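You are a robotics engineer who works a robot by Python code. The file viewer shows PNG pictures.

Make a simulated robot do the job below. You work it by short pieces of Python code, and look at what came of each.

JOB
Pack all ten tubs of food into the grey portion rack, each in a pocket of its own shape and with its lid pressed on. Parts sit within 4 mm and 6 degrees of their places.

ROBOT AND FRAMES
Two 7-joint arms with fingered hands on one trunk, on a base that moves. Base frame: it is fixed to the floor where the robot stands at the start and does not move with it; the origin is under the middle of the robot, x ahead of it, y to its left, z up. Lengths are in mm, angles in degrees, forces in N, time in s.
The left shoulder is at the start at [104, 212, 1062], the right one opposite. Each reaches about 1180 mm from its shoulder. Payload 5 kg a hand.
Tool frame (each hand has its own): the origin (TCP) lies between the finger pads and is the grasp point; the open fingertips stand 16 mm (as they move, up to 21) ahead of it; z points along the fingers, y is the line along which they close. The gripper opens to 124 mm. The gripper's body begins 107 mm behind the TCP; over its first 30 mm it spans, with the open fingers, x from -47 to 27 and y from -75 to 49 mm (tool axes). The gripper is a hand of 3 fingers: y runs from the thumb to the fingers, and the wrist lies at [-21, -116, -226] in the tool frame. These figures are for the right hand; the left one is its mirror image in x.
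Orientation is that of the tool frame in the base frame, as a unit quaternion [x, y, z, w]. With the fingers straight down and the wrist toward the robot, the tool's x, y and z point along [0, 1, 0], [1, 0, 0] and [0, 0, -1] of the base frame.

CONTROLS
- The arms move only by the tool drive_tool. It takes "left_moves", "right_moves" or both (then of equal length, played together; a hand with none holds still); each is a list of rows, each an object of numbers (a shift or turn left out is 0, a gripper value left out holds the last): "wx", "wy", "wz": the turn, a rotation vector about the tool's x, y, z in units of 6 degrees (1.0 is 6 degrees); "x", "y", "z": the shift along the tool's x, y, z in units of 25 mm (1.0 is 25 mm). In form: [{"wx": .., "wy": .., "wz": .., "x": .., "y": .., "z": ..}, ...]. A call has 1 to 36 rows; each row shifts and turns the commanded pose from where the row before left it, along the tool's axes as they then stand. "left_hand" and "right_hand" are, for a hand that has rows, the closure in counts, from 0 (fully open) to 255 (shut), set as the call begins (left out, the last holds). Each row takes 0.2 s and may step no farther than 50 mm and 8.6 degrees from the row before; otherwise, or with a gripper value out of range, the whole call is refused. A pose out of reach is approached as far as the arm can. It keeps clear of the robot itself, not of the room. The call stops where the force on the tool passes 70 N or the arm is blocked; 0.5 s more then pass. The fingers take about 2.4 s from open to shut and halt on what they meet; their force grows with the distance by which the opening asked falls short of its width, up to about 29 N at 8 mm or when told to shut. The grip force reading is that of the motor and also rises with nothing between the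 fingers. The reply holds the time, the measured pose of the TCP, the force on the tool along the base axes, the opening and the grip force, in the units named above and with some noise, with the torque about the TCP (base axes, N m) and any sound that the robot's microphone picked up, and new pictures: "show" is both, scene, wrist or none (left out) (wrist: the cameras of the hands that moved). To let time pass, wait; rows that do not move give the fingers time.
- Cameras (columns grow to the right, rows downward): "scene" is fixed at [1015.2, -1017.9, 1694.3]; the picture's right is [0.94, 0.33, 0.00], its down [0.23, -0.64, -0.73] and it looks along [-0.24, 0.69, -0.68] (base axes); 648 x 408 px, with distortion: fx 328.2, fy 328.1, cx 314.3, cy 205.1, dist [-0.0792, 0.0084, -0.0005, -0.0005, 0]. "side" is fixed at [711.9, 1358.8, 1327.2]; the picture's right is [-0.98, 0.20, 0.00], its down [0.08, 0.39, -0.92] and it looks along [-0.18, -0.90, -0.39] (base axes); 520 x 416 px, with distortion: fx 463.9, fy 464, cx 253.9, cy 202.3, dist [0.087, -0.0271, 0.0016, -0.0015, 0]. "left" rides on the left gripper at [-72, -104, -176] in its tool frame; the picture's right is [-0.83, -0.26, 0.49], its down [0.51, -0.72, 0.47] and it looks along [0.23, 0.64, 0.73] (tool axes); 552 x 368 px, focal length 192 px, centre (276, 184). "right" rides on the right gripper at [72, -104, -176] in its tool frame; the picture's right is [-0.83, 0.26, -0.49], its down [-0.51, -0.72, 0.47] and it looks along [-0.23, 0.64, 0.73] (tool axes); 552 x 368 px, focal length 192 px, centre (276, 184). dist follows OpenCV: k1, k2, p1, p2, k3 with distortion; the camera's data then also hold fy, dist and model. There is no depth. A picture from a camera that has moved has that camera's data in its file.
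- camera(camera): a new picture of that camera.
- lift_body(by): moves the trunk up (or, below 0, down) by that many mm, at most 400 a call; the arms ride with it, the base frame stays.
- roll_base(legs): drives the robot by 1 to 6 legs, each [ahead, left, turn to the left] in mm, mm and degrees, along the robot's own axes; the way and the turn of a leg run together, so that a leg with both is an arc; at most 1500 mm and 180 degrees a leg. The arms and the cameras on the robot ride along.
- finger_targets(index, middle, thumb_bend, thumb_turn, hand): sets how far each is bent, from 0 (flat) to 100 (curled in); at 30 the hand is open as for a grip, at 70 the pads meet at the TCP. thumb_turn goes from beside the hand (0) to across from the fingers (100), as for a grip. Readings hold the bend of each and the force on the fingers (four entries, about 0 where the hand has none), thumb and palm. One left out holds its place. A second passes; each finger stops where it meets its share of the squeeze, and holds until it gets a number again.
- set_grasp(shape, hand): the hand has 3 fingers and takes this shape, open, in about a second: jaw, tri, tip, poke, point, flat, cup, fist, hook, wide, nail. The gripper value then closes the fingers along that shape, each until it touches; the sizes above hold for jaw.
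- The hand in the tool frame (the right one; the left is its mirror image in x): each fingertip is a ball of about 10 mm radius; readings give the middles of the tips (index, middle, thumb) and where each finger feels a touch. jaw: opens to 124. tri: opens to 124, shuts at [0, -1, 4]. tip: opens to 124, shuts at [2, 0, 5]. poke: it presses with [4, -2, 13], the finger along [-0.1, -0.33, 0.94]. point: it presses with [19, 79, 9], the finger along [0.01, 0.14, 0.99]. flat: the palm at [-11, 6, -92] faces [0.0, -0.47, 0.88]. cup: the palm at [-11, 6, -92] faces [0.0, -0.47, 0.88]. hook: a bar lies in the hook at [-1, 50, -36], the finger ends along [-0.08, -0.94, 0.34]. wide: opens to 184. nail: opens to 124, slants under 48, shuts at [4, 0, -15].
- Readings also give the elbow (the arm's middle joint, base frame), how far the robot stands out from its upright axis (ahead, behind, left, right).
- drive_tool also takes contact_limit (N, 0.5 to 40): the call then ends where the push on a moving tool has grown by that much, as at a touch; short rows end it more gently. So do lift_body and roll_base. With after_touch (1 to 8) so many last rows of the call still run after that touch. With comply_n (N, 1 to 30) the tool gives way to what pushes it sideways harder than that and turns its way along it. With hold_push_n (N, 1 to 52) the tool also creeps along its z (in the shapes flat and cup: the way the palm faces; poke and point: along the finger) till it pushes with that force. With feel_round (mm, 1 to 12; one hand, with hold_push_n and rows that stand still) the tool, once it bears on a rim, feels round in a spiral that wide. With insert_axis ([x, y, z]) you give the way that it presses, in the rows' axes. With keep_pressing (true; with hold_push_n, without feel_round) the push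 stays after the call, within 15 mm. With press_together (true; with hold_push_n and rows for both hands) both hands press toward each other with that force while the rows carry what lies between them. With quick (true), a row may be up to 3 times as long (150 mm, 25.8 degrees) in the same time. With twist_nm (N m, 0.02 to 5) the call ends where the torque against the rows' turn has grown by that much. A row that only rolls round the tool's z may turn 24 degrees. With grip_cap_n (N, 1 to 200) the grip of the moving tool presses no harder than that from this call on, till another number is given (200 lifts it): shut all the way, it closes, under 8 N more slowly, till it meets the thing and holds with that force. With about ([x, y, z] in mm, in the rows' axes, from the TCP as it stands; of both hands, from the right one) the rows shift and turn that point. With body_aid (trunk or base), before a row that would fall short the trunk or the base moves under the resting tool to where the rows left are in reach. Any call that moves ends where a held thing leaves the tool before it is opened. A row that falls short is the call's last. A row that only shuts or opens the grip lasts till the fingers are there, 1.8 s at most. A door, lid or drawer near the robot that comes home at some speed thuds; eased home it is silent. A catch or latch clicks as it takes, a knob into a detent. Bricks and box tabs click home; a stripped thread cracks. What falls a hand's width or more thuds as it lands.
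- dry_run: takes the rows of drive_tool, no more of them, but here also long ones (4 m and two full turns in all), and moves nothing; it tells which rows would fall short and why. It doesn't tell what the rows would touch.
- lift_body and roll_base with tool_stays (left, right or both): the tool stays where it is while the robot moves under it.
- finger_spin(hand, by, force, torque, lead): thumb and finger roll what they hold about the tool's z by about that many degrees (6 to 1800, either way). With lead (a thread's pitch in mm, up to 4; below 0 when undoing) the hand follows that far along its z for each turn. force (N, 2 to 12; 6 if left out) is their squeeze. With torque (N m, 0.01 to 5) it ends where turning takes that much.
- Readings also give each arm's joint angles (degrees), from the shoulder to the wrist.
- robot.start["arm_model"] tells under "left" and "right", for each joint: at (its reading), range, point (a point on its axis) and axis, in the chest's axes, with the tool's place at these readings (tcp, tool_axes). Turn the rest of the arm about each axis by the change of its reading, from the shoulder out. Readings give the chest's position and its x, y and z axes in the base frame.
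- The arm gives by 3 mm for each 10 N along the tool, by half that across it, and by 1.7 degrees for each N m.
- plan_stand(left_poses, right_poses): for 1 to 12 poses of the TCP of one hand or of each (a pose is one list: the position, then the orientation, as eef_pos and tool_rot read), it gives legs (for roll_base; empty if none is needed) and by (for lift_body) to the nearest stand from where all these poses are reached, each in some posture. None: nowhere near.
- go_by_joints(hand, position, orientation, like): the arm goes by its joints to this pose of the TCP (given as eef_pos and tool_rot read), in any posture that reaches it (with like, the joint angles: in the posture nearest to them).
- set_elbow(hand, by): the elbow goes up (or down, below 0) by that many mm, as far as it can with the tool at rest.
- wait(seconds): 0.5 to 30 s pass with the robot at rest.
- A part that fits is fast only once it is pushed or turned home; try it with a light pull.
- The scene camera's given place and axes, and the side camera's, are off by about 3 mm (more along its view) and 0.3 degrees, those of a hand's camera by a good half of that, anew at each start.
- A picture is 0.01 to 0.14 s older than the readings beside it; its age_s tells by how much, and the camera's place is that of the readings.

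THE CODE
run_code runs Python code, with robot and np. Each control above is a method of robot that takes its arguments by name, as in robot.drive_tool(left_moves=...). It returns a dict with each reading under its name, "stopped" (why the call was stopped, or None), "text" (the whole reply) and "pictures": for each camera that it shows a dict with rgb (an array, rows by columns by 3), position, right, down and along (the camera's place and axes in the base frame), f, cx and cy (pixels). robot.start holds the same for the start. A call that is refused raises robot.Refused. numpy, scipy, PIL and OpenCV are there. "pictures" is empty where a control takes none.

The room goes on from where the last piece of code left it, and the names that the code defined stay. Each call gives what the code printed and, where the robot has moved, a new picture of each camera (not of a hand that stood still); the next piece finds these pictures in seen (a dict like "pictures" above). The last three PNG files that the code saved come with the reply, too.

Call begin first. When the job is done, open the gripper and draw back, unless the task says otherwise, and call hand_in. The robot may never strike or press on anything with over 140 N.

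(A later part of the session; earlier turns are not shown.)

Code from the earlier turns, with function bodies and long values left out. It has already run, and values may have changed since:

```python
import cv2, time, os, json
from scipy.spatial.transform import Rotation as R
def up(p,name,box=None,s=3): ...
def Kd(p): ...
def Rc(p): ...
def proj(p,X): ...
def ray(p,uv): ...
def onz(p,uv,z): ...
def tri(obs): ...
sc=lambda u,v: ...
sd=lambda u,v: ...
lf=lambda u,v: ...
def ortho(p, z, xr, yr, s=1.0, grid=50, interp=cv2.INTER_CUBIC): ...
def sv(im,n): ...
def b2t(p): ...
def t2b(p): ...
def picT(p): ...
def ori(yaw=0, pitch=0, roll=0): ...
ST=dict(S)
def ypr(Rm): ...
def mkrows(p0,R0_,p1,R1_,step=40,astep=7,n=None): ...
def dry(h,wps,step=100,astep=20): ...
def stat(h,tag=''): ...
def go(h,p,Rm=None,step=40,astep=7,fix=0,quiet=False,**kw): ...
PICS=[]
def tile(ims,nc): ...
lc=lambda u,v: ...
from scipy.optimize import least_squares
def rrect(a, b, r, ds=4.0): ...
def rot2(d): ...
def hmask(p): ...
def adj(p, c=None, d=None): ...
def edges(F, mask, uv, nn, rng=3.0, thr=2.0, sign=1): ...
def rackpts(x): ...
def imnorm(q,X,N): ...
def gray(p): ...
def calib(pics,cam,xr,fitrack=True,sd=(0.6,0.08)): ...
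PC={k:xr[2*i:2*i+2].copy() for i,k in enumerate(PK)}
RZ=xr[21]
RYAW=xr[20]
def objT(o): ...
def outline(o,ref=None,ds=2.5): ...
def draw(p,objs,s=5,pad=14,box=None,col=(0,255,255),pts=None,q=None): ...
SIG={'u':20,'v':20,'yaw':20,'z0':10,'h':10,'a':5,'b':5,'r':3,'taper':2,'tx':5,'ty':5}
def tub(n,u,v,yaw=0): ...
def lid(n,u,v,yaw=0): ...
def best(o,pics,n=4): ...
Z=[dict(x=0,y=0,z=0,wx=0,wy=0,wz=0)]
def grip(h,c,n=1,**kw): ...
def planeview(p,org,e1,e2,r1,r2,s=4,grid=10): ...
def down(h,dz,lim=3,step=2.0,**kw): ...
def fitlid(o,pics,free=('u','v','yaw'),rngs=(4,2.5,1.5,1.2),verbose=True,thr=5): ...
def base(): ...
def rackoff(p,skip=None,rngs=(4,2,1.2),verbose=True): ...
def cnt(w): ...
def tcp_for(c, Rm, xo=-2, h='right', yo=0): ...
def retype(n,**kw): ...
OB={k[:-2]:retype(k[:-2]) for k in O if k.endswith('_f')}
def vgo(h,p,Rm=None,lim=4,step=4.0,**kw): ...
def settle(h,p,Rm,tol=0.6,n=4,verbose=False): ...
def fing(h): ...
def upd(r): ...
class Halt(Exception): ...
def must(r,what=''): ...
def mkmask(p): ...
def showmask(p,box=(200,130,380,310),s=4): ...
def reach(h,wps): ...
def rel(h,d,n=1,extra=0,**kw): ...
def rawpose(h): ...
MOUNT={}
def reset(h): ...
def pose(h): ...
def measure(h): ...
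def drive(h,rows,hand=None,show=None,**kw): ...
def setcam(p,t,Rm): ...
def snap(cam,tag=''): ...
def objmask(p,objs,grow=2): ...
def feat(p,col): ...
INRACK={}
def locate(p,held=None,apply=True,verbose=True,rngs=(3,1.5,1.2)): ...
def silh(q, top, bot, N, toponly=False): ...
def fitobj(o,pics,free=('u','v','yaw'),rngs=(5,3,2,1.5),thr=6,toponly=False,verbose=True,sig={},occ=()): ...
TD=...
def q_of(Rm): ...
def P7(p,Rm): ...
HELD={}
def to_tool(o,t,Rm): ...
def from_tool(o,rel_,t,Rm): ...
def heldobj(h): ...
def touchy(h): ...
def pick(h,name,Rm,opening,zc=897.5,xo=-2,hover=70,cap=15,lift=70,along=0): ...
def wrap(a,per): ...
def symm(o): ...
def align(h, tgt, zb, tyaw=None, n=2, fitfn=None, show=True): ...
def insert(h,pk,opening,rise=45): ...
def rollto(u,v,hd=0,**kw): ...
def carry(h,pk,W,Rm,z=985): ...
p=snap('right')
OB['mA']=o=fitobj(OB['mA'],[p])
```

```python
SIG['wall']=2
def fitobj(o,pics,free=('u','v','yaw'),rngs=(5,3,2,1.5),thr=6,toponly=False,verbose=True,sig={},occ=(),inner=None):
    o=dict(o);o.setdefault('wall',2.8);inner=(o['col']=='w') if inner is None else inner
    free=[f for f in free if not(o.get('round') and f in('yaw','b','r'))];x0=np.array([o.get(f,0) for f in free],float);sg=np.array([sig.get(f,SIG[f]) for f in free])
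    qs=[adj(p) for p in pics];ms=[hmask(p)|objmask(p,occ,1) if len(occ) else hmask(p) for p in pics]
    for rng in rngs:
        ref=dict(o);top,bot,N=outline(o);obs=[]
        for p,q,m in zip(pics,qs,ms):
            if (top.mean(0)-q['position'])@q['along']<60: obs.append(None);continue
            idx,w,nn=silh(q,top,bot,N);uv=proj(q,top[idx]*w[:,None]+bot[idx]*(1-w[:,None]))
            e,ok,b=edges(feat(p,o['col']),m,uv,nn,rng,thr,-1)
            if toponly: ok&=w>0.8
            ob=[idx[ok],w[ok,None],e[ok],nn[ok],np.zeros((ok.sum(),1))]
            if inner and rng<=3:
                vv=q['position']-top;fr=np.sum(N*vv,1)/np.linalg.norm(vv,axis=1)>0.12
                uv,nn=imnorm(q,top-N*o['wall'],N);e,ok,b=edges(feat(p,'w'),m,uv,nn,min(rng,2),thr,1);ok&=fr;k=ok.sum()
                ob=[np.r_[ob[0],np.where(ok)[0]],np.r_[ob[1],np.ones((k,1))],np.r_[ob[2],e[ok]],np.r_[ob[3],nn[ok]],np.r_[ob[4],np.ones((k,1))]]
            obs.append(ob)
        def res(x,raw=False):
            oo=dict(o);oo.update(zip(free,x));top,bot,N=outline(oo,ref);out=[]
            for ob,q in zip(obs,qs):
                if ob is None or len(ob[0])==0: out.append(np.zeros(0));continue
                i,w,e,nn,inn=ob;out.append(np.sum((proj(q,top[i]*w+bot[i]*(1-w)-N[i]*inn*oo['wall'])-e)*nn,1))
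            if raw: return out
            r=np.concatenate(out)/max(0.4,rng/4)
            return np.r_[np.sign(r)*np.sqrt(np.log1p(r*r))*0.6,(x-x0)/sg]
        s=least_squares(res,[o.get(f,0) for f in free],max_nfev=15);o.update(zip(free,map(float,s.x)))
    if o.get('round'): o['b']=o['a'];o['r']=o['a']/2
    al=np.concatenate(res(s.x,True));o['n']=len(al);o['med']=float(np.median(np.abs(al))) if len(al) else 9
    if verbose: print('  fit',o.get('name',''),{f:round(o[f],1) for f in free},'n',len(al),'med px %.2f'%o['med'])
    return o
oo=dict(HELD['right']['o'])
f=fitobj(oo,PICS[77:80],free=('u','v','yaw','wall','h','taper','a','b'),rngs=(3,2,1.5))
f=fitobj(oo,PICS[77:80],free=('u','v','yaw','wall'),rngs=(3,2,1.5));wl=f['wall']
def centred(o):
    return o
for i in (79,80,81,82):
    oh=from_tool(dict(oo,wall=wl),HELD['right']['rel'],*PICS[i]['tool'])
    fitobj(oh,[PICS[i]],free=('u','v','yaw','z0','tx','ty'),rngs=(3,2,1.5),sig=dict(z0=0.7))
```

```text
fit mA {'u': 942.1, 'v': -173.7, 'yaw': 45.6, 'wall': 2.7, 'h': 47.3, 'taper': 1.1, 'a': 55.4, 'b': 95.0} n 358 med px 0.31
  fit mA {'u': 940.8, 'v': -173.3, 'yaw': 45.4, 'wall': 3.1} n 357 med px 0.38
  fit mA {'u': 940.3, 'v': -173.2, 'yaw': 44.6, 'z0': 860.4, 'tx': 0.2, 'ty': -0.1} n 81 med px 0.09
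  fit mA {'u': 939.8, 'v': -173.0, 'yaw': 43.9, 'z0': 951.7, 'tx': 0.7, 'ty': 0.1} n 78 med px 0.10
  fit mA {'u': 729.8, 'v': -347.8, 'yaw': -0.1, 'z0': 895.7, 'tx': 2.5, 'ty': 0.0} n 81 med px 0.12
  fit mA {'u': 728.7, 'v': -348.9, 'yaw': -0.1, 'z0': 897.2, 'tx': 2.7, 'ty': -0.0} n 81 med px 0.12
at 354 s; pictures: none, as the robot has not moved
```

```python
def fitheld(oh,pics,rngs=(3,2,1.5)): return fitobj(oh,pics,free=('u','v','yaw','tx','ty'),rngs=rngs,sig=dict(tx=3,ty=1.5))
def align(h,tgt,zb,tyaw=None,n=2,fitfn=None,show=True,first=True):
    tyaw=RYAW if tyaw is None else tyaw;ims=[]
    for i in range(n+1):
        if i:
            p=snap(h);locate(p,held=heldobj(h));oh=heldobj(h)
            of=(fitfn or fitheld)(oh,[p],rngs=(3,2,1.5))
            if of['n']<12 or of['med']>0.6 or np.hypot(of['u']-oh['u'],of['v']-oh['v'])>5: sv(draw(p,oh,-700,40),'a.png');raise Halt('held fit')
            HELD[h]['rel']=to_tool(of,*pose(h));ty=touchy(h);c=HELD[h]['rel'][1]+HELD[h]['rel'][0]@[0,0,oh['h']*.77]
            print('  in hand',np.round(c,1),'touch',np.round(ty,1) if ty else None,'err',np.round([of['u']-tgt[0],of['v']-tgt[1],wrap(of['yaw']-tyaw,symm(of))],1));ims.append(draw(p,of,-560,25))
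        elif not first: continue
        oh=heldobj(h);t,Rm=pose(h);dy=0 if oh.get('round') else -wrap(oh['yaw']-tyaw,symm(oh))
        Ro=objT(oh)[0];Rn=R.from_euler('z',oh['yaw']+dy,degrees=True).as_matrix()@Ro.T@Rm
        tn=np.array([tgt[0],tgt[1],zb])-Rn@HELD[h]['rel'][1]
        must(go(h,tn,Rn,step=20,quiet=True))
    if show: sv(tile(ims,len(ims)),'a.png')
for k in TD: TD[k]['wall']=3.0
for k in OB:
    if k[0]!='L': OB[k]['wall']=3.0
HELD['right']['o']['wall']=3.0
align('right',PC['m2'],RZ+12)
insert('right','m2',62,rise=70)
must(go('right',(720,-450,1020),ori(20)));p=snap('right');locate(p);sv(draw(p,list(INRACK.values()),-1100,20),'b.png')
```

```text
locate d [-0.38  0.16 -1.23  0.1   0.05  0.01] n 251 98 med 0.09
  fit mA {'u': 727.0, 'v': -349.4, 'yaw': 0.3, 'tx': 2.9, 'ty': -0.3} n 80 med px 0.13
  in hand [-12.9  -3.7   4.4] touch [-3.7 53.6] err [-0.8  0.8  0.5]
  locate d [ 1.07 -0.48 -0.37 -0.09  0.02 -0.02] n 258 93 med 0.10
  fit mA {'u': 729.2, 'v': -350.9, 'yaw': -0.2, 'tx': -0.2, 'ty': 0.1} n 81 med px 0.13
  in hand [-12.9  -3.6   4.4] touch [-3.9 54. ] err [ 1.3 -0.6 -0. ]
 right p [ 730.1 -335.6  910.7] ypr [-0.1  0.1 -2.8] F [ 1.1  1.  -1.6] w 45.1 gf 15.3 stop stopped in row 23 (right hand): the force on the tool changed by as much as was asked; the commanded pose now lies on the row's line, as far along as the tool got
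  bottom z 870.0
  F [ 0.4  0.  -1.8] bottom z 869.8
  tips [[9.0, 39.5, 4.5], [-14.9, 41.1, 4.2], [0.7, -43.2, 3.4]] ff [0.0, 0.0, 0.0, 0.0, 0.0, 0.0] touch None
 right p [ 729.  -337.6 1002.8] ypr [-0.1  0.1 -2.8] F [-0.9  0.1  0.6] w 62.6 gf 0.1 stop None
 right p [ 720.5 -450.7 1019.1] ypr [20.1 -0.2  0.1] F [-0.6 -0.2  0.3] w 62.6 gf 0.0 stop None
  locate d [ 0.14 -0.44  0.07  0.05 -0.17 -0.02] n 267 77 med 0.08
at 369 s; pictures: scene, right, side, a.png, b.png
```

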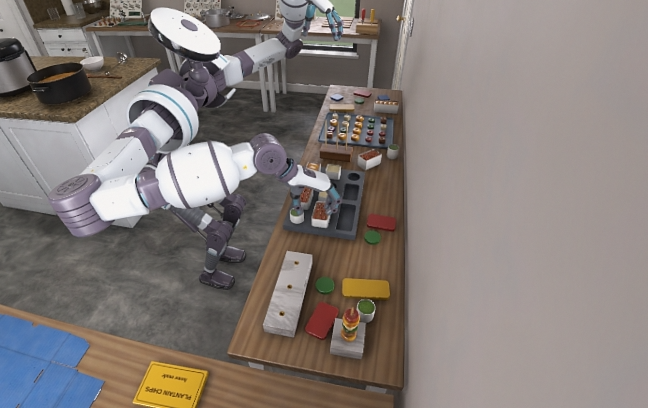

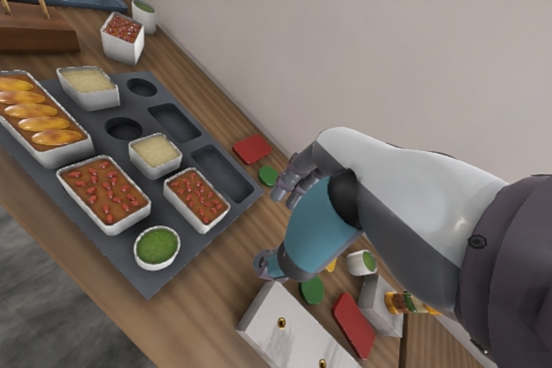

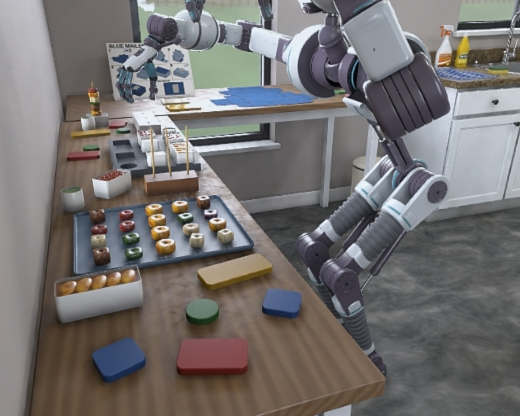

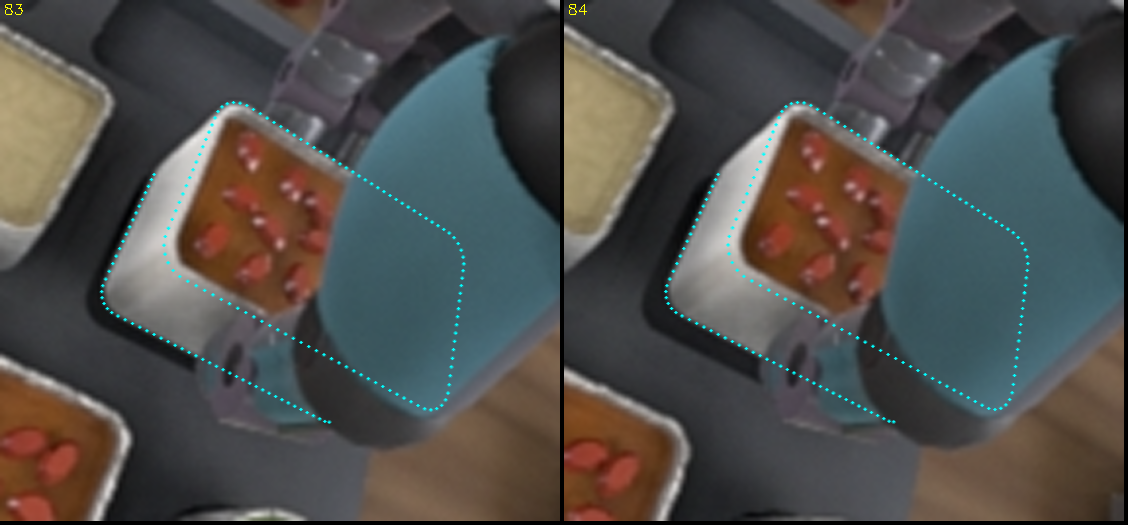

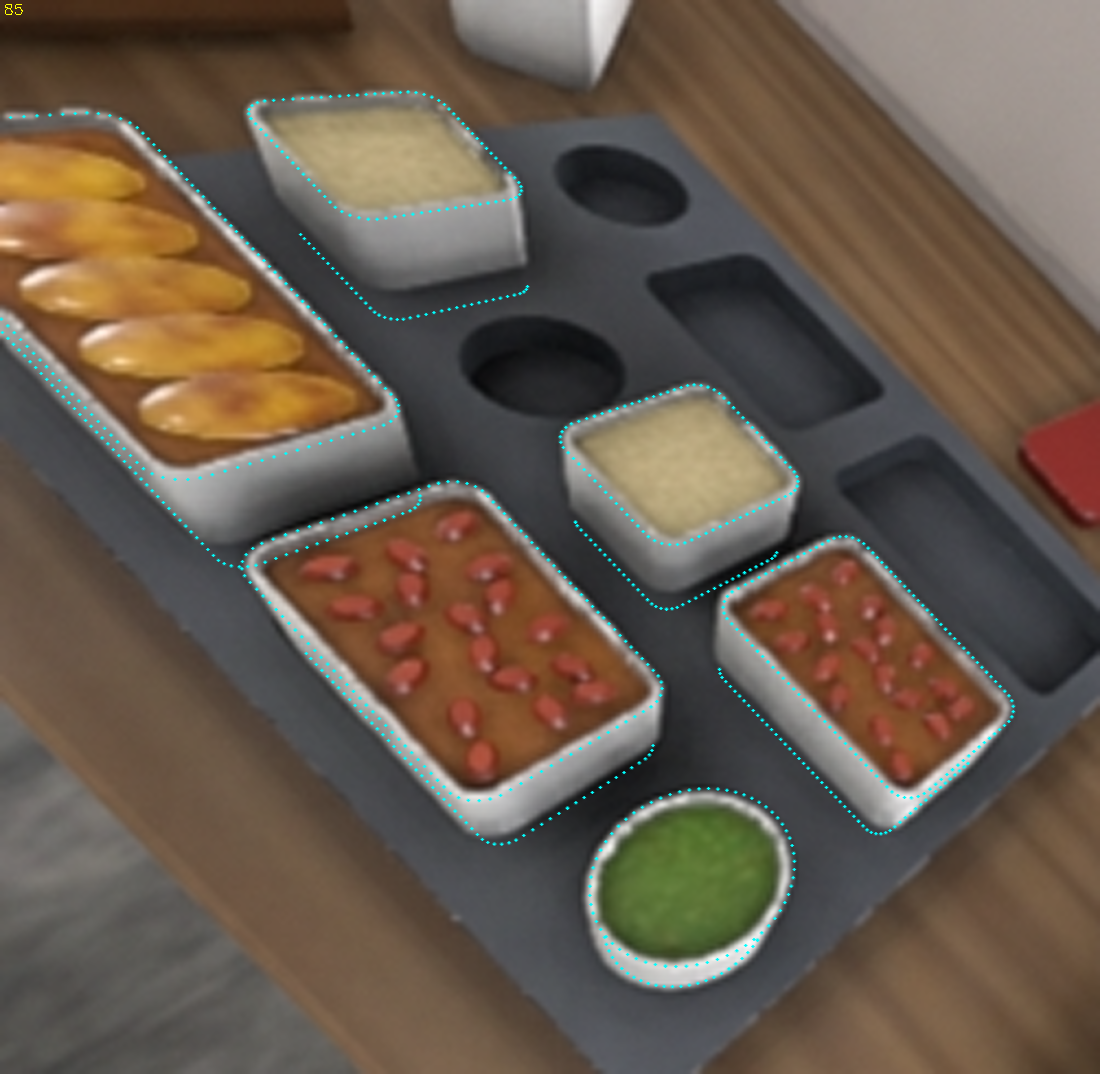

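```python
Rg=ori(0,0,-7)
try: reach('right',[((850,-600,1090),Rg),((910,-677,1060),Rg),((910,-677,902),Rg)])
except Halt as e: print(e);rollto(60,-150)
must(go('right',(850,-600,1090),Rg));must(go('right',(905,-677,1070),Rg));p=snap('right');print(ST['right_joint angles'],b2t(ST['right_elbow']))
OB['rB']=o=fitobj(OB['rB'],[p])
pick('right','rB',Rg,68,xo=-3,lift=100);print(ST['right_joint angles'],b2t(ST['right_elbow']))
```

```text
right p [ 851.  -601.3 1090.1] ypr [-0.1  0.2 -7. ] F [-0.5  0.8 -0.4] w 62.6 gf 0.0 stop None
 right p [ 906.6 -675.8 1070.5] ypr [-0.   0.1 -7.1] F [-0.5  0.1  0.8] w 62.6 gf 0.0 stop None
[-27.5, 116.7, 65.2, 70.3, 91.6, -59.6, 4.6] [ 351.25 -673.5  1246.6 ]
  fit rB {'u': 909.8, 'v': -681.9} n 99 med px 0.13
  fit rB {'u': 909.5, 'v': -682.0} n 94 med px 0.24
 right p [ 911.5 -678.7  902.1] ypr [ 0.  -0.1 -7. ] F [ 0.9 -0.3  0.4] w 67.0 gf 0.1 stop None
  fit rB {'u': 910.7, 'v': -681.8} n 64 med px 0.22
  tips [[9.1, 27.7, 4.3], [-16.7, 27.6, 5.6], [-0.4, -31.5, 3.2]] ff [9.1, 4.7, 0.0, 0.0, 13.3, 0.0] touch [[7.2, 21.4, 4.5], [-12.9, 21.4, 3.7], [-1.8, -23.6, 4.0]]
  touch centre,width (np.float64(-1.1000000000000014), np.float64(45.0))
 right p [ 911.6 -680.7 1002.1] ypr [ 0.  0. -7.] F [ 0.1  0.9 -0.9] w 39.1 gf 15.1 stop None
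  tips [[9.1, 27.7, 4.3], [-16.7, 27.6, 5.6], [-1.2, -31.7, 3.0]] ff [8.9, 4.4, 0.1, 0.0, 13.5, 0.0] touch [[7.6, 20.8, 5.0], [-11.9, 21.3, 3.5], [-1.9, -24.0, 4.5]]
[-32.7, 115.6, 63.9, 71.5, 90.2, -53.1, 6.0] [ 352.83 -675.94 1225.7 ]
at 382 s; pictures: scene, right, side, a.png
```

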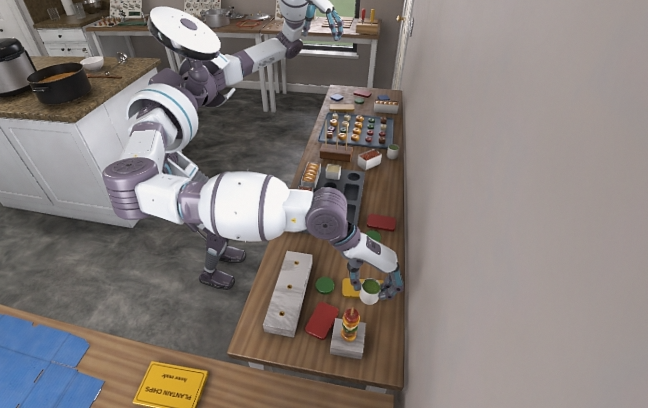

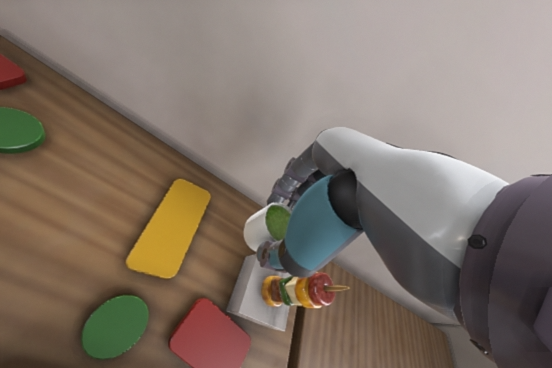

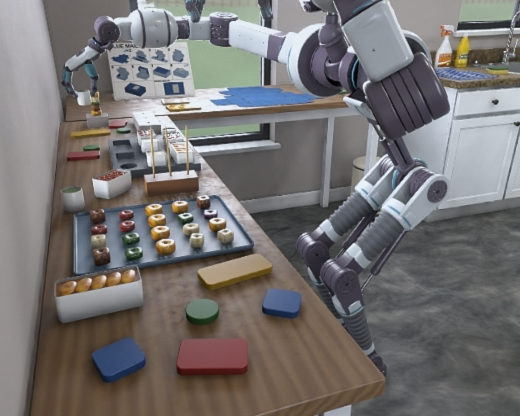

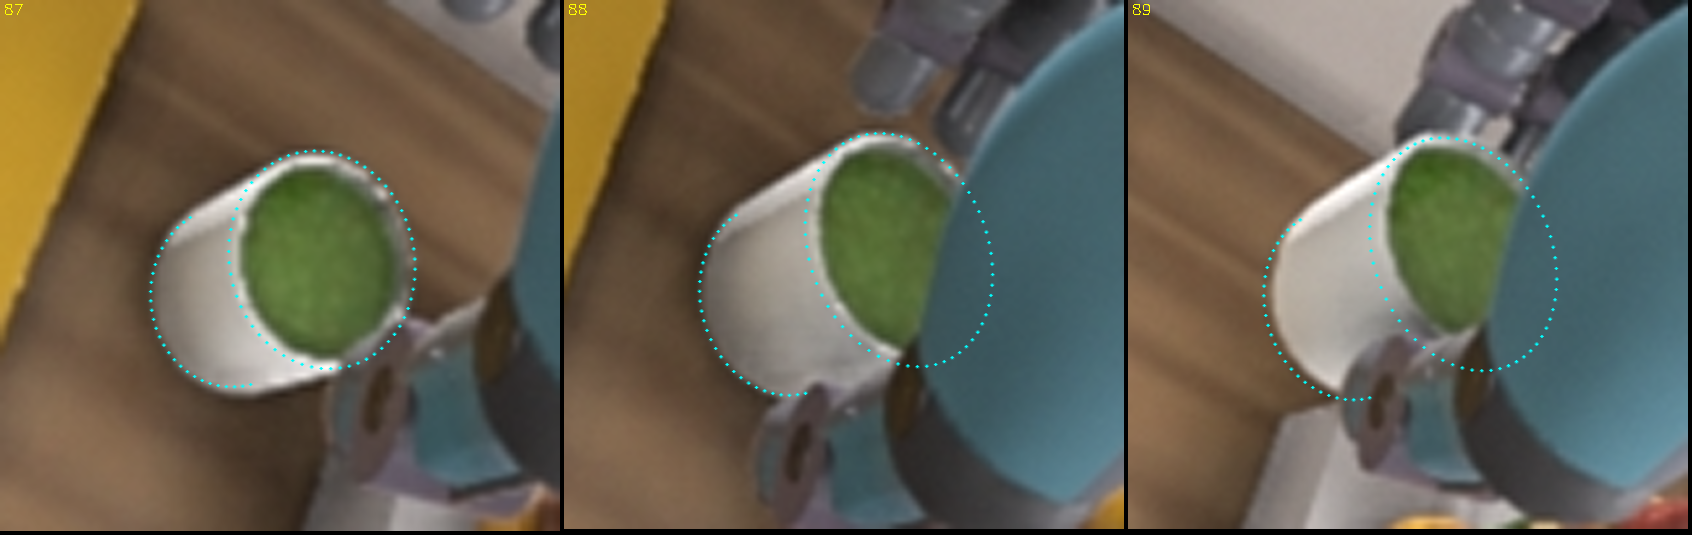

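```python
def measure_held(h,fitfn=None):
    p=snap(h);oh=heldobj(h);of=(fitfn or fitheld)(oh,[p],rngs=(3,2,1.5))
    if of['n']<12 or of['med']>0.6 or np.hypot(of['u']-oh['u'],of['v']-oh['v'])>5: sv(draw(p,oh,-700,40),'a.png');raise Halt('held fit')
    HELD[h]['rel']=to_tool(of,*pose(h));c=HELD[h]['rel'][1]+HELD[h]['rel'][0]@[0,0,oh['h']*.77];ty=touchy(h)
    print('  in hand',np.round(c,1),'touch',np.round(ty,1) if ty else None);return draw(p,of,-560,25)
nofit=lambda oh,pics,rngs=None: dict(oh,n=99,med=0)
must(go('right',(880,-540,1010),Rg));sv(measure_held('right'),'b.png')
carry('right','r2',[],Rg)
align('right',PC['r2'],RZ+12,fitfn=nofit)
fitheld(heldobj('right'),[PICS[-1]]);print(PC['r2'])
```

```text
right p [ 883.2 -540.3 1010. ] ypr [-0.1 -0.  -7. ] F [-0.7 -0.3 -0.3] w 39.1 gf 15.3 stop None
  fit rB {'u': 884.5, 'v': -543.8, 'tx': -0.2, 'ty': 0.5} n 47 med px 0.25
  in hand [-2.8  1.7  5. ] touch [-1.8 45.5]
 right p [ 728.5 -174.1  984.6] ypr [-0.1 -0.  -6.9] F [ 0.7  0.3 -0.8] w 37.6 gf 14.5 stop None
[-28.3, 135.3, 66.2, 124.0, 66.3, -75.0, 81.0] [ 453.89 -571.08 1302.3 ]
  locate d [ 0.98  0.93 -0.57  0.08  0.04 -0.03] n 107 119 med 0.07
  in hand [-2.8  1.7  5. ] touch [-1.8 45.6] err [ 0.2  1.3 -0.1]
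  locate d [-0.16  1.31  0.06  0.14 -0.06  0.03] n 111 120 med 0.06
  in hand [-2.8  1.7  5. ] touch [-1.3 44.3] err [-0.   1.6 -0. ]
  fit rB {'u': 728.2, 'v': -175.2, 'tx': 0.8, 'ty': -0.1} n 47 med px 0.20
[ 728.34 -177.04]
at 388 s; pictures: scene, right, side, b.png, a.png
```

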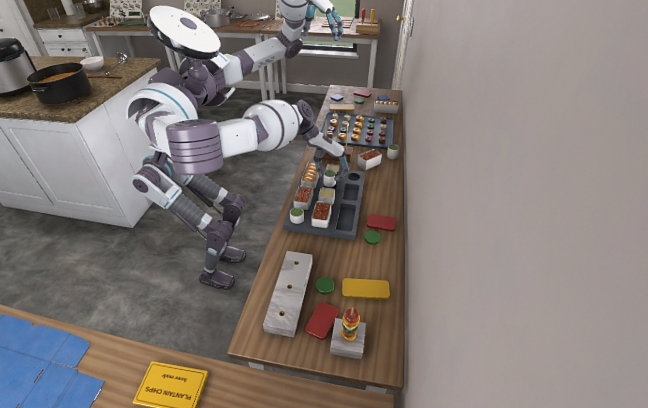

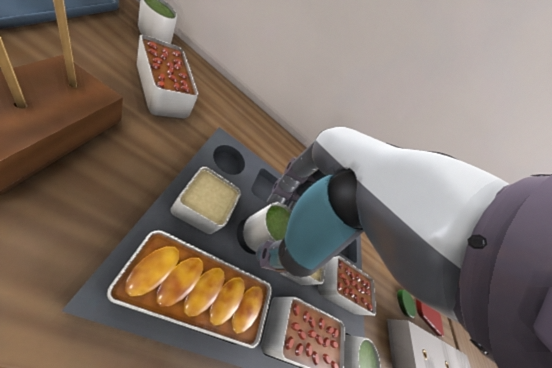

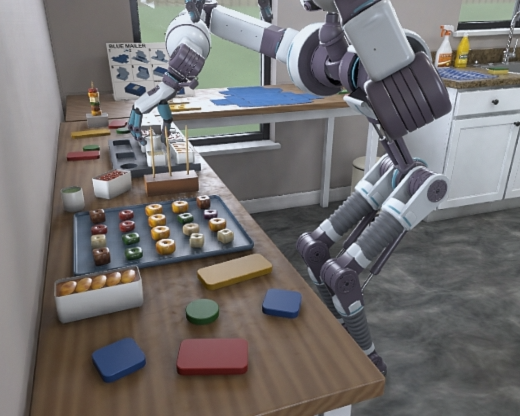

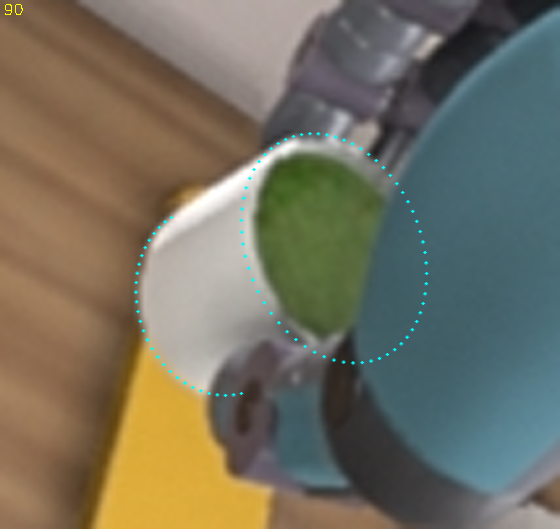

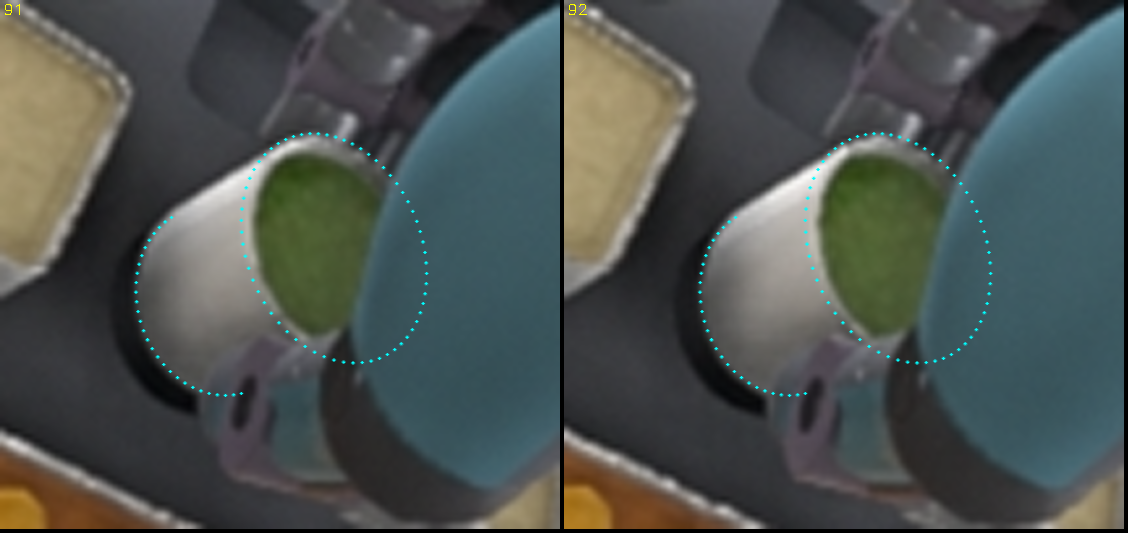

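```python
def go(h,p,Rm=None,step=40,astep=7,fix=0,quiet=False,**kw):
    p0,R0_=pose(h)
    if Rm is None: Rm=R0_
    rows=mkrows(p0,R0_,p,Rm,step,astep)
    assert len(rows)<=34
    r=drive(h,rows+Z*2,**kw)
    if not quiet: stat(h)
    return r
def touch_c(h,o,n=4):
    ys=[]
    for i in range(n):
        drive(h,Z);T=ST.get(h+'_touch')
        if not T or T[2] is None or T[0] is None or T[1] is None: continue
        if o.get('round'):
            Rr=24 if o['col']=='w' else 27;dx=abs(T[0][0]-T[1][0])/2
            ys.append(((T[0][1]+T[1][1])/2-np.sqrt(Rr**2-dx**2)+T[2][1]+Rr)/2)
        else: ys.append(((T[0][1]+T[1][1])/2+T[2][1])/2)
    return np.mean(ys) if ys else None
def slide(h,k=0.7):
    o=HELD[h]['o'];y=touch_c(h,o)
    if y is None: print('  no touch');return
    Rr,tr=HELD[h]['rel'];c=tr+Rr@[0,0,o['h']*.77];d=c-MOUNT[h][0];d=d/d[1]*(y-c[1])*k
    HELD[h]['rel']=(Rr,tr+d);print('  touch y %.1f'%y,'slide',np.round(d,1))
slide('right')
align('right',PC['r2'],RZ+12,fitfn=nofit)
insert('right','r2',58,rise=70)
must(go('right',(720,-300,1020),ori(20)));p=snap('right');locate(p);sv(draw(p,list(INRACK.values()),-1100,20),'b.png')
```

```text
touch y -0.5 slide [ 1.1 -1.5 -2.7]
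  locate d [-0.15 -0.26 -0.61 -0.26  0.08  0.01] n 119 118 med 0.08
  in hand [-1.7  0.1  2.4] touch [-2.  45.7] err [-0.2 -1.1 -0.1]
  locate d [ 0.06  0.16 -0.49  0.16 -0.08  0.01] n 110 118 med 0.08
  in hand [-1.7  0.1  2.4] touch [-1.6 46. ] err [ 0.2 -0.2 -0. ]
 right p [ 727.6 -175.4  909.8] ypr [-0.1 -0.6 -6.8] F [-0.1  0.5  0.1] w 38.6 gf 14.9 stop stopped in row 22 (right hand): the force on the tool changed by as much as was asked; the commanded pose now lies on the row's line, as far along as the tool got
  bottom z 870.7
  F [-0.5 -0.4  0.3] bottom z 870.6
  tips [[9.2, 39.1, 5.1], [-16.6, 38.2, 4.6], [0.0, -40.1, 3.6]] ff [0.0, 0.0, 0.0, 0.0, 0.1, 0.0] touch None
 right p [ 726.9 -175.3 1004.2] ypr [-0.1 -0.5 -6.8] F [-0.8  0.5  0.3] w 58.0 gf 0.0 stop None
 right p [ 721.7 -299.6 1021.5] ypr [20.2 -0.2 -0.1] F [ 0.  -0.6  0.2] w 58.0 gf 0.1 stop None
  locate d [-0.09  0.57 -0.78 -0.02 -0.03  0.07] n 195 76 med 0.09
at 405 s; pictures: scene, right, side, a.png, b.png
```

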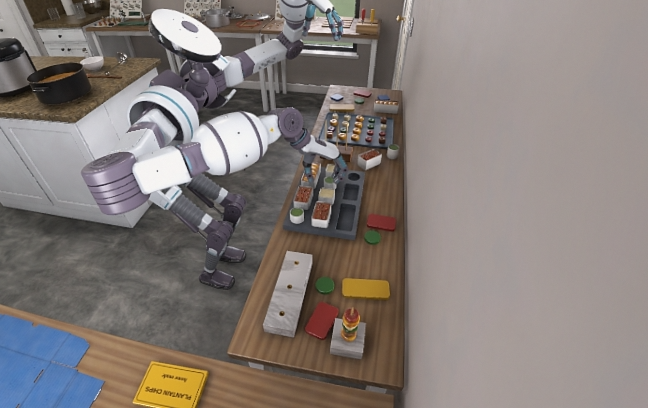

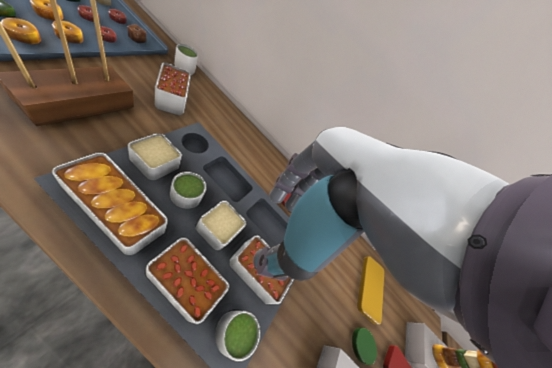

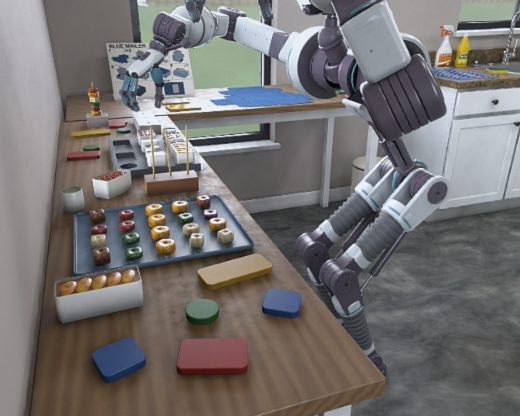

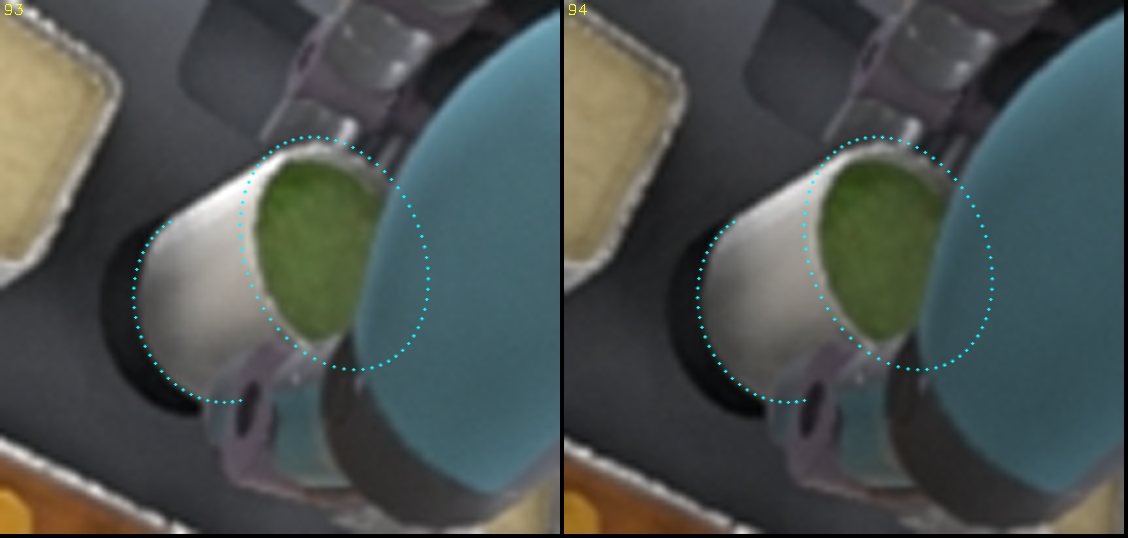

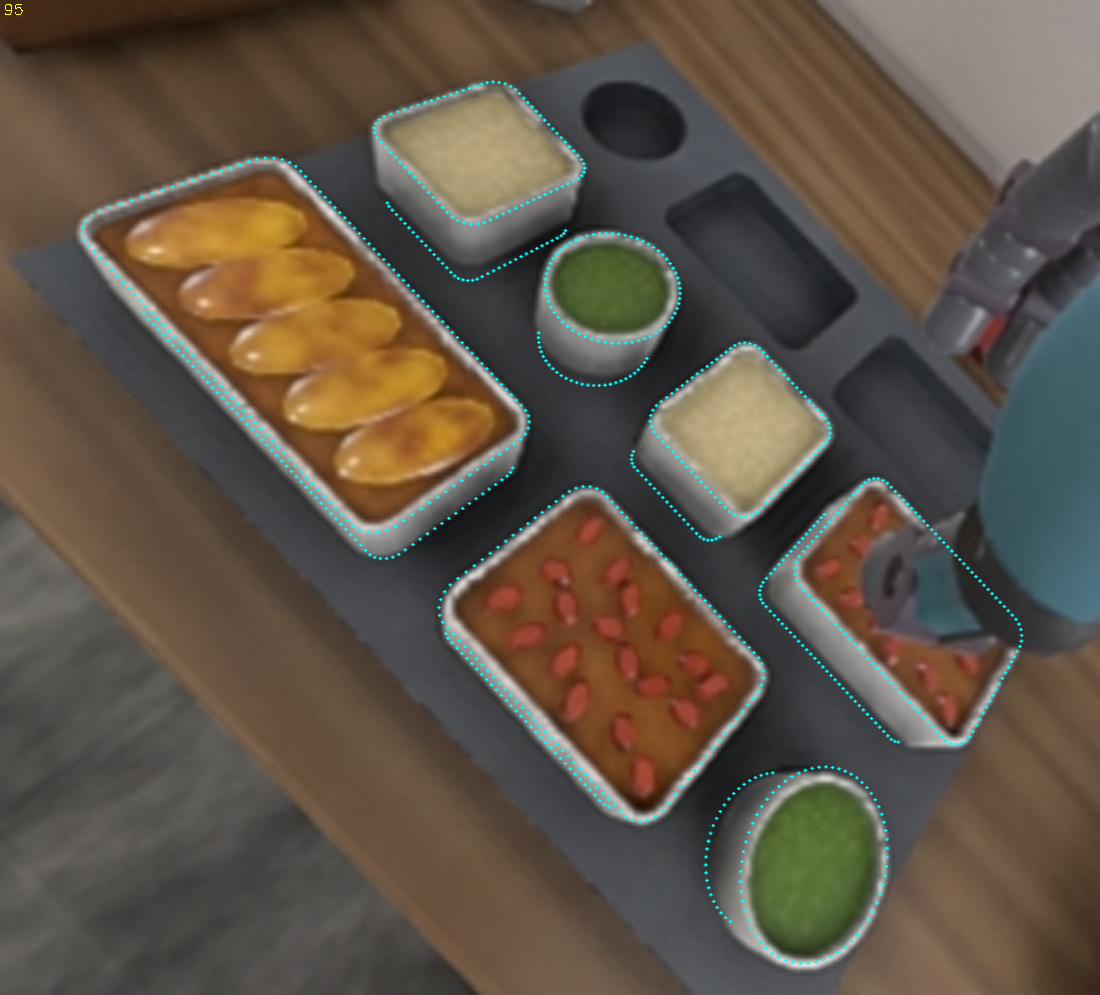

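```python
def fitlid(o,pics,free=('u','v','yaw'),rngs=(4,2.5,1.5,1.2),verbose=True,thr=5,sig={}):
    Ro,to=objT(o);c=to+Ro@[0,0,o['h']];oo=dict(o,u=c[0],v=c[1],z0=c[2],h=0)
    oo=fitobj(oo,pics,free,rngs,thr,verbose=verbose,sig=sig);Ro,to=objT(oo);c=to-Ro@[0,0,o['h']]
    return dict(oo,u=c[0],v=c[1],z0=c[2],h=o['h'])
h='right';Rg=ori(70)
must(go(h,(780,-520,1030),ori(50),hand=cnt(68)));pa=snap(h);locate(pa)
must(go(h,(810,-640,1000),Rg));pb=snap(h)
o=fitlid(OB['Lr2'],[pb]);o=fitlid(o,[pa,pb]);OB['Lr2']=o
g=tcp_for((o['u'],o['v'],872),Rg,-3,h,-1.5)
must(go(h,g+[0,0,60],Rg));p1=snap(h);o1=fitlid(o,[p1]);assert np.hypot(o1['u']-o['u'],o1['v']-o['v'])<4
must(vgo(h,g+[0,0,16],Rg,step=5))
r=vgo(h,g+[0,0,-5],Rg,lim=3,step=1.2);stat(h);fing(h)
p2=snap(h);o2=fitlid(o,[p2],rngs=(3,2,1.5))
sv(tile([draw(p,o,-560,25) for p in(pb,p1,p2)],3),'a.png')
```

```text
right p [ 777.  -521.7 1028.6] ypr [50.  -0.2  0.1] F [ 0.1 -0.3 -0.6] w 66.9 gf 0.0 stop None
  locate d [-0.4  -0.83 -0.12  0.03  0.04  0.09] n 272 153 med 0.08
 right p [ 811.6 -639.   999.9] ypr [69.9  0.1 -0.1] F [-1.1  0.2  0.3] w 67.0 gf 0.0 stop None
  fit Lr2 {'u': 786.1, 'v': -607.5} n 68 med px 0.18
  fit Lr2 {'u': 784.9, 'v': -609.0} n 121 med px 0.31
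 right p [ 783.4 -605.3  936.9] ypr [69.9  0.  -0. ] F [-0.1  0.2  0.3] w 67.0 gf 0.0 stop None
  fit Lr2 {'u': 784.4, 'v': -608.7} n 49 med px 0.14
 right p [ 781.5 -607.3  876.3] ypr [70.1  0.   0. ] F [-0.2 -0.3  0.6] w 67.1 gf 0.1 stop stopped in row 16 (right hand): the force on the tool changed by as much as was asked; the commanded pose now lies on the row's line, as far along as the tool got
  tips [[10.3, 42.6, 4.6], [-15.7, 44.5, 4.7], [-0.1, -45.3, 4.2]] ff [0.0, 0.6, 0.1, 0.0, 0.0, 0.0] touch [None, [-10.8, 41.7, 16.4], None]
  fit Lr2 {'u': 784.9, 'v': -607.2} n 33 med px 0.12
at 416 s; pictures: scene, right, side, a.png
```

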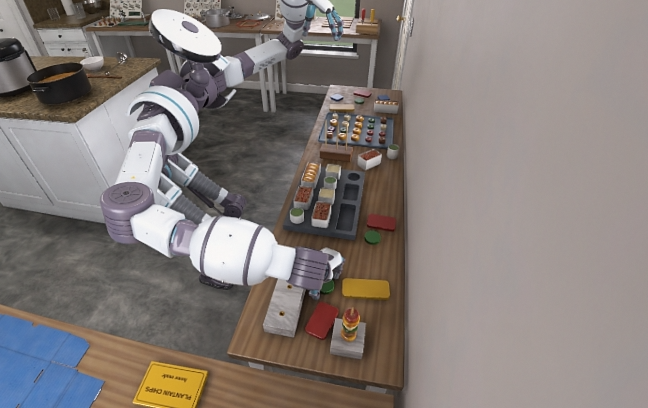

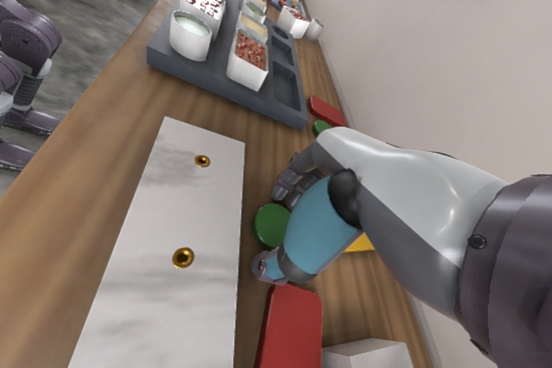

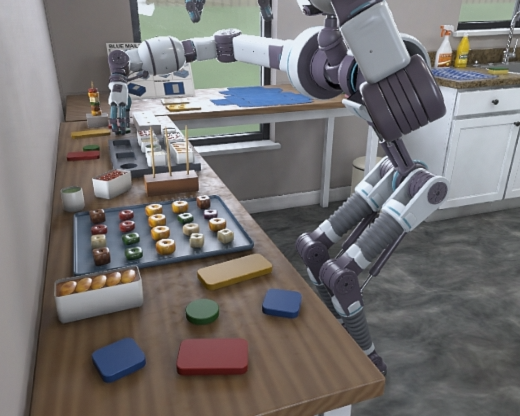

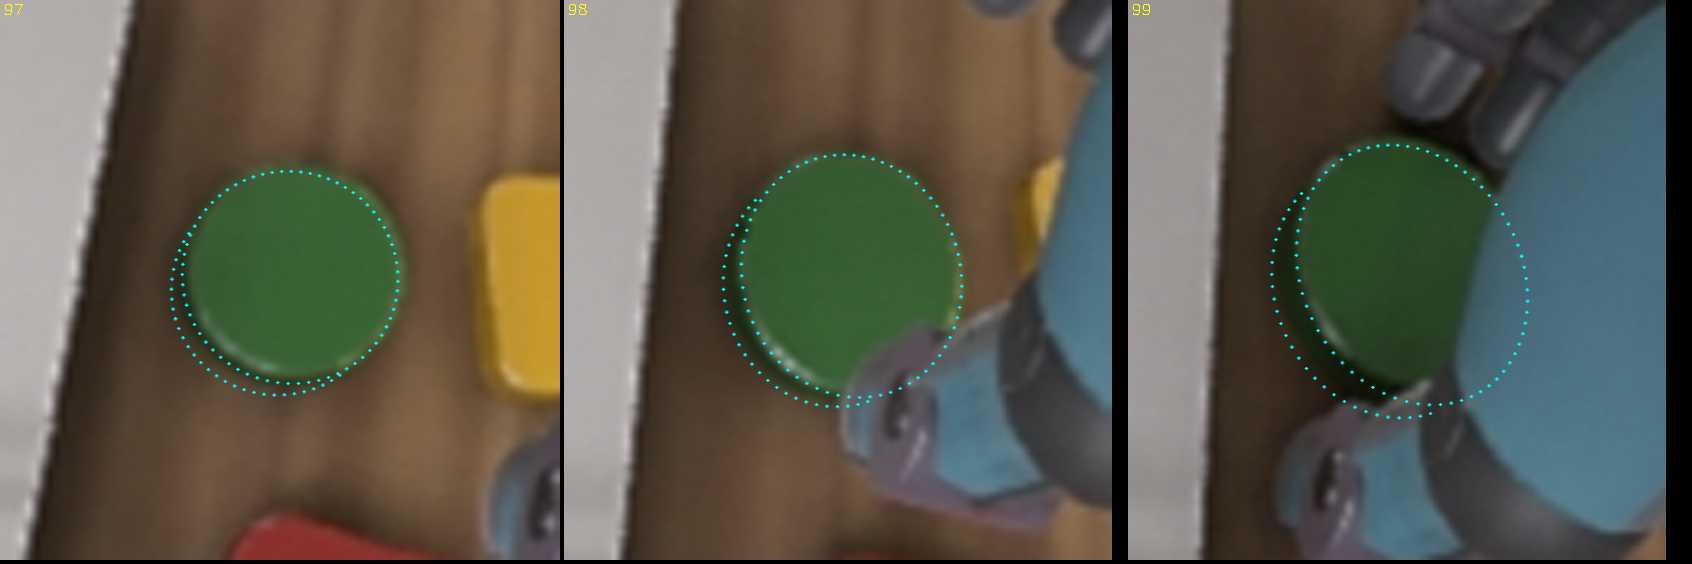

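```python
grip(h,255,1,grip_cap_n=12);drive(h,Z*3);stat(h);fing(h)
p3=snap(h);t,Rt=pose(h)
HELD[h]=dict(o=o,rel=to_tool(o2,t,Rt),name='Lr2');OB.pop('Lr2')
must(go(h,t+[0,0,16],step=4));fing(h);p4=snap(h)
must(go(h,t+[0,0,110],step=20));fing(h);p5=snap(h)
sv(tile([draw(p,from_tool(o,HELD[h]['rel'],*p['tool']),-560,25) for p in(p3,p4,p5)],3),'a.png')
```

```text
right p [ 781.5 -607.5  876.5] ypr [70.1  0.   0. ] F [-0.3  0.8  0.8] w 42.8 gf 12.0 stop None
  tips [[7.4, 29.0, 3.9], [-16.9, 30.6, 3.8], [-0.2, -34.9, 4.0]] ff [8.4, 3.8, 0.0, 0.0, 10.5, 0.0] touch [[7.0, 24.9, 8.2], [-13.9, 23.5, 6.0], [-1.2, -26.9, 5.1]]
 right p [ 781.4 -608.4  891.8] ypr [70.1  0.   0.1] F [ 0.2 -1.  -0.8] w 42.9 gf 11.7 stop None
  tips [[7.4, 29.0, 3.9], [-16.9, 30.6, 3.8], [-0.2, -34.9, 4.0]] ff [6.9, 3.9, 0.0, 0.0, 10.5, 0.0] touch [[5.7, 23.6, 6.1], [-13.9, 23.6, 6.4], [-1.2, -26.7, 5.0]]
 right p [ 781.4 -607.2  985.7] ypr [70.1  0.   0.1] F [-0.2 -0.9 -1.2] w 42.4 gf 12.0 stop None
  tips [[8.2, 30.3, 5.2], [-16.9, 30.6, 3.8], [-0.8, -34.7, 3.6]] ff [7.0, 4.1, 0.1, 0.0, 10.9, 0.0] touch [[5.8, 23.1, 6.3], [-14.0, 24.2, 6.2], [-1.4, -27.7, 4.4]]
at 421 s; pictures: scene, right, side, a.png
```

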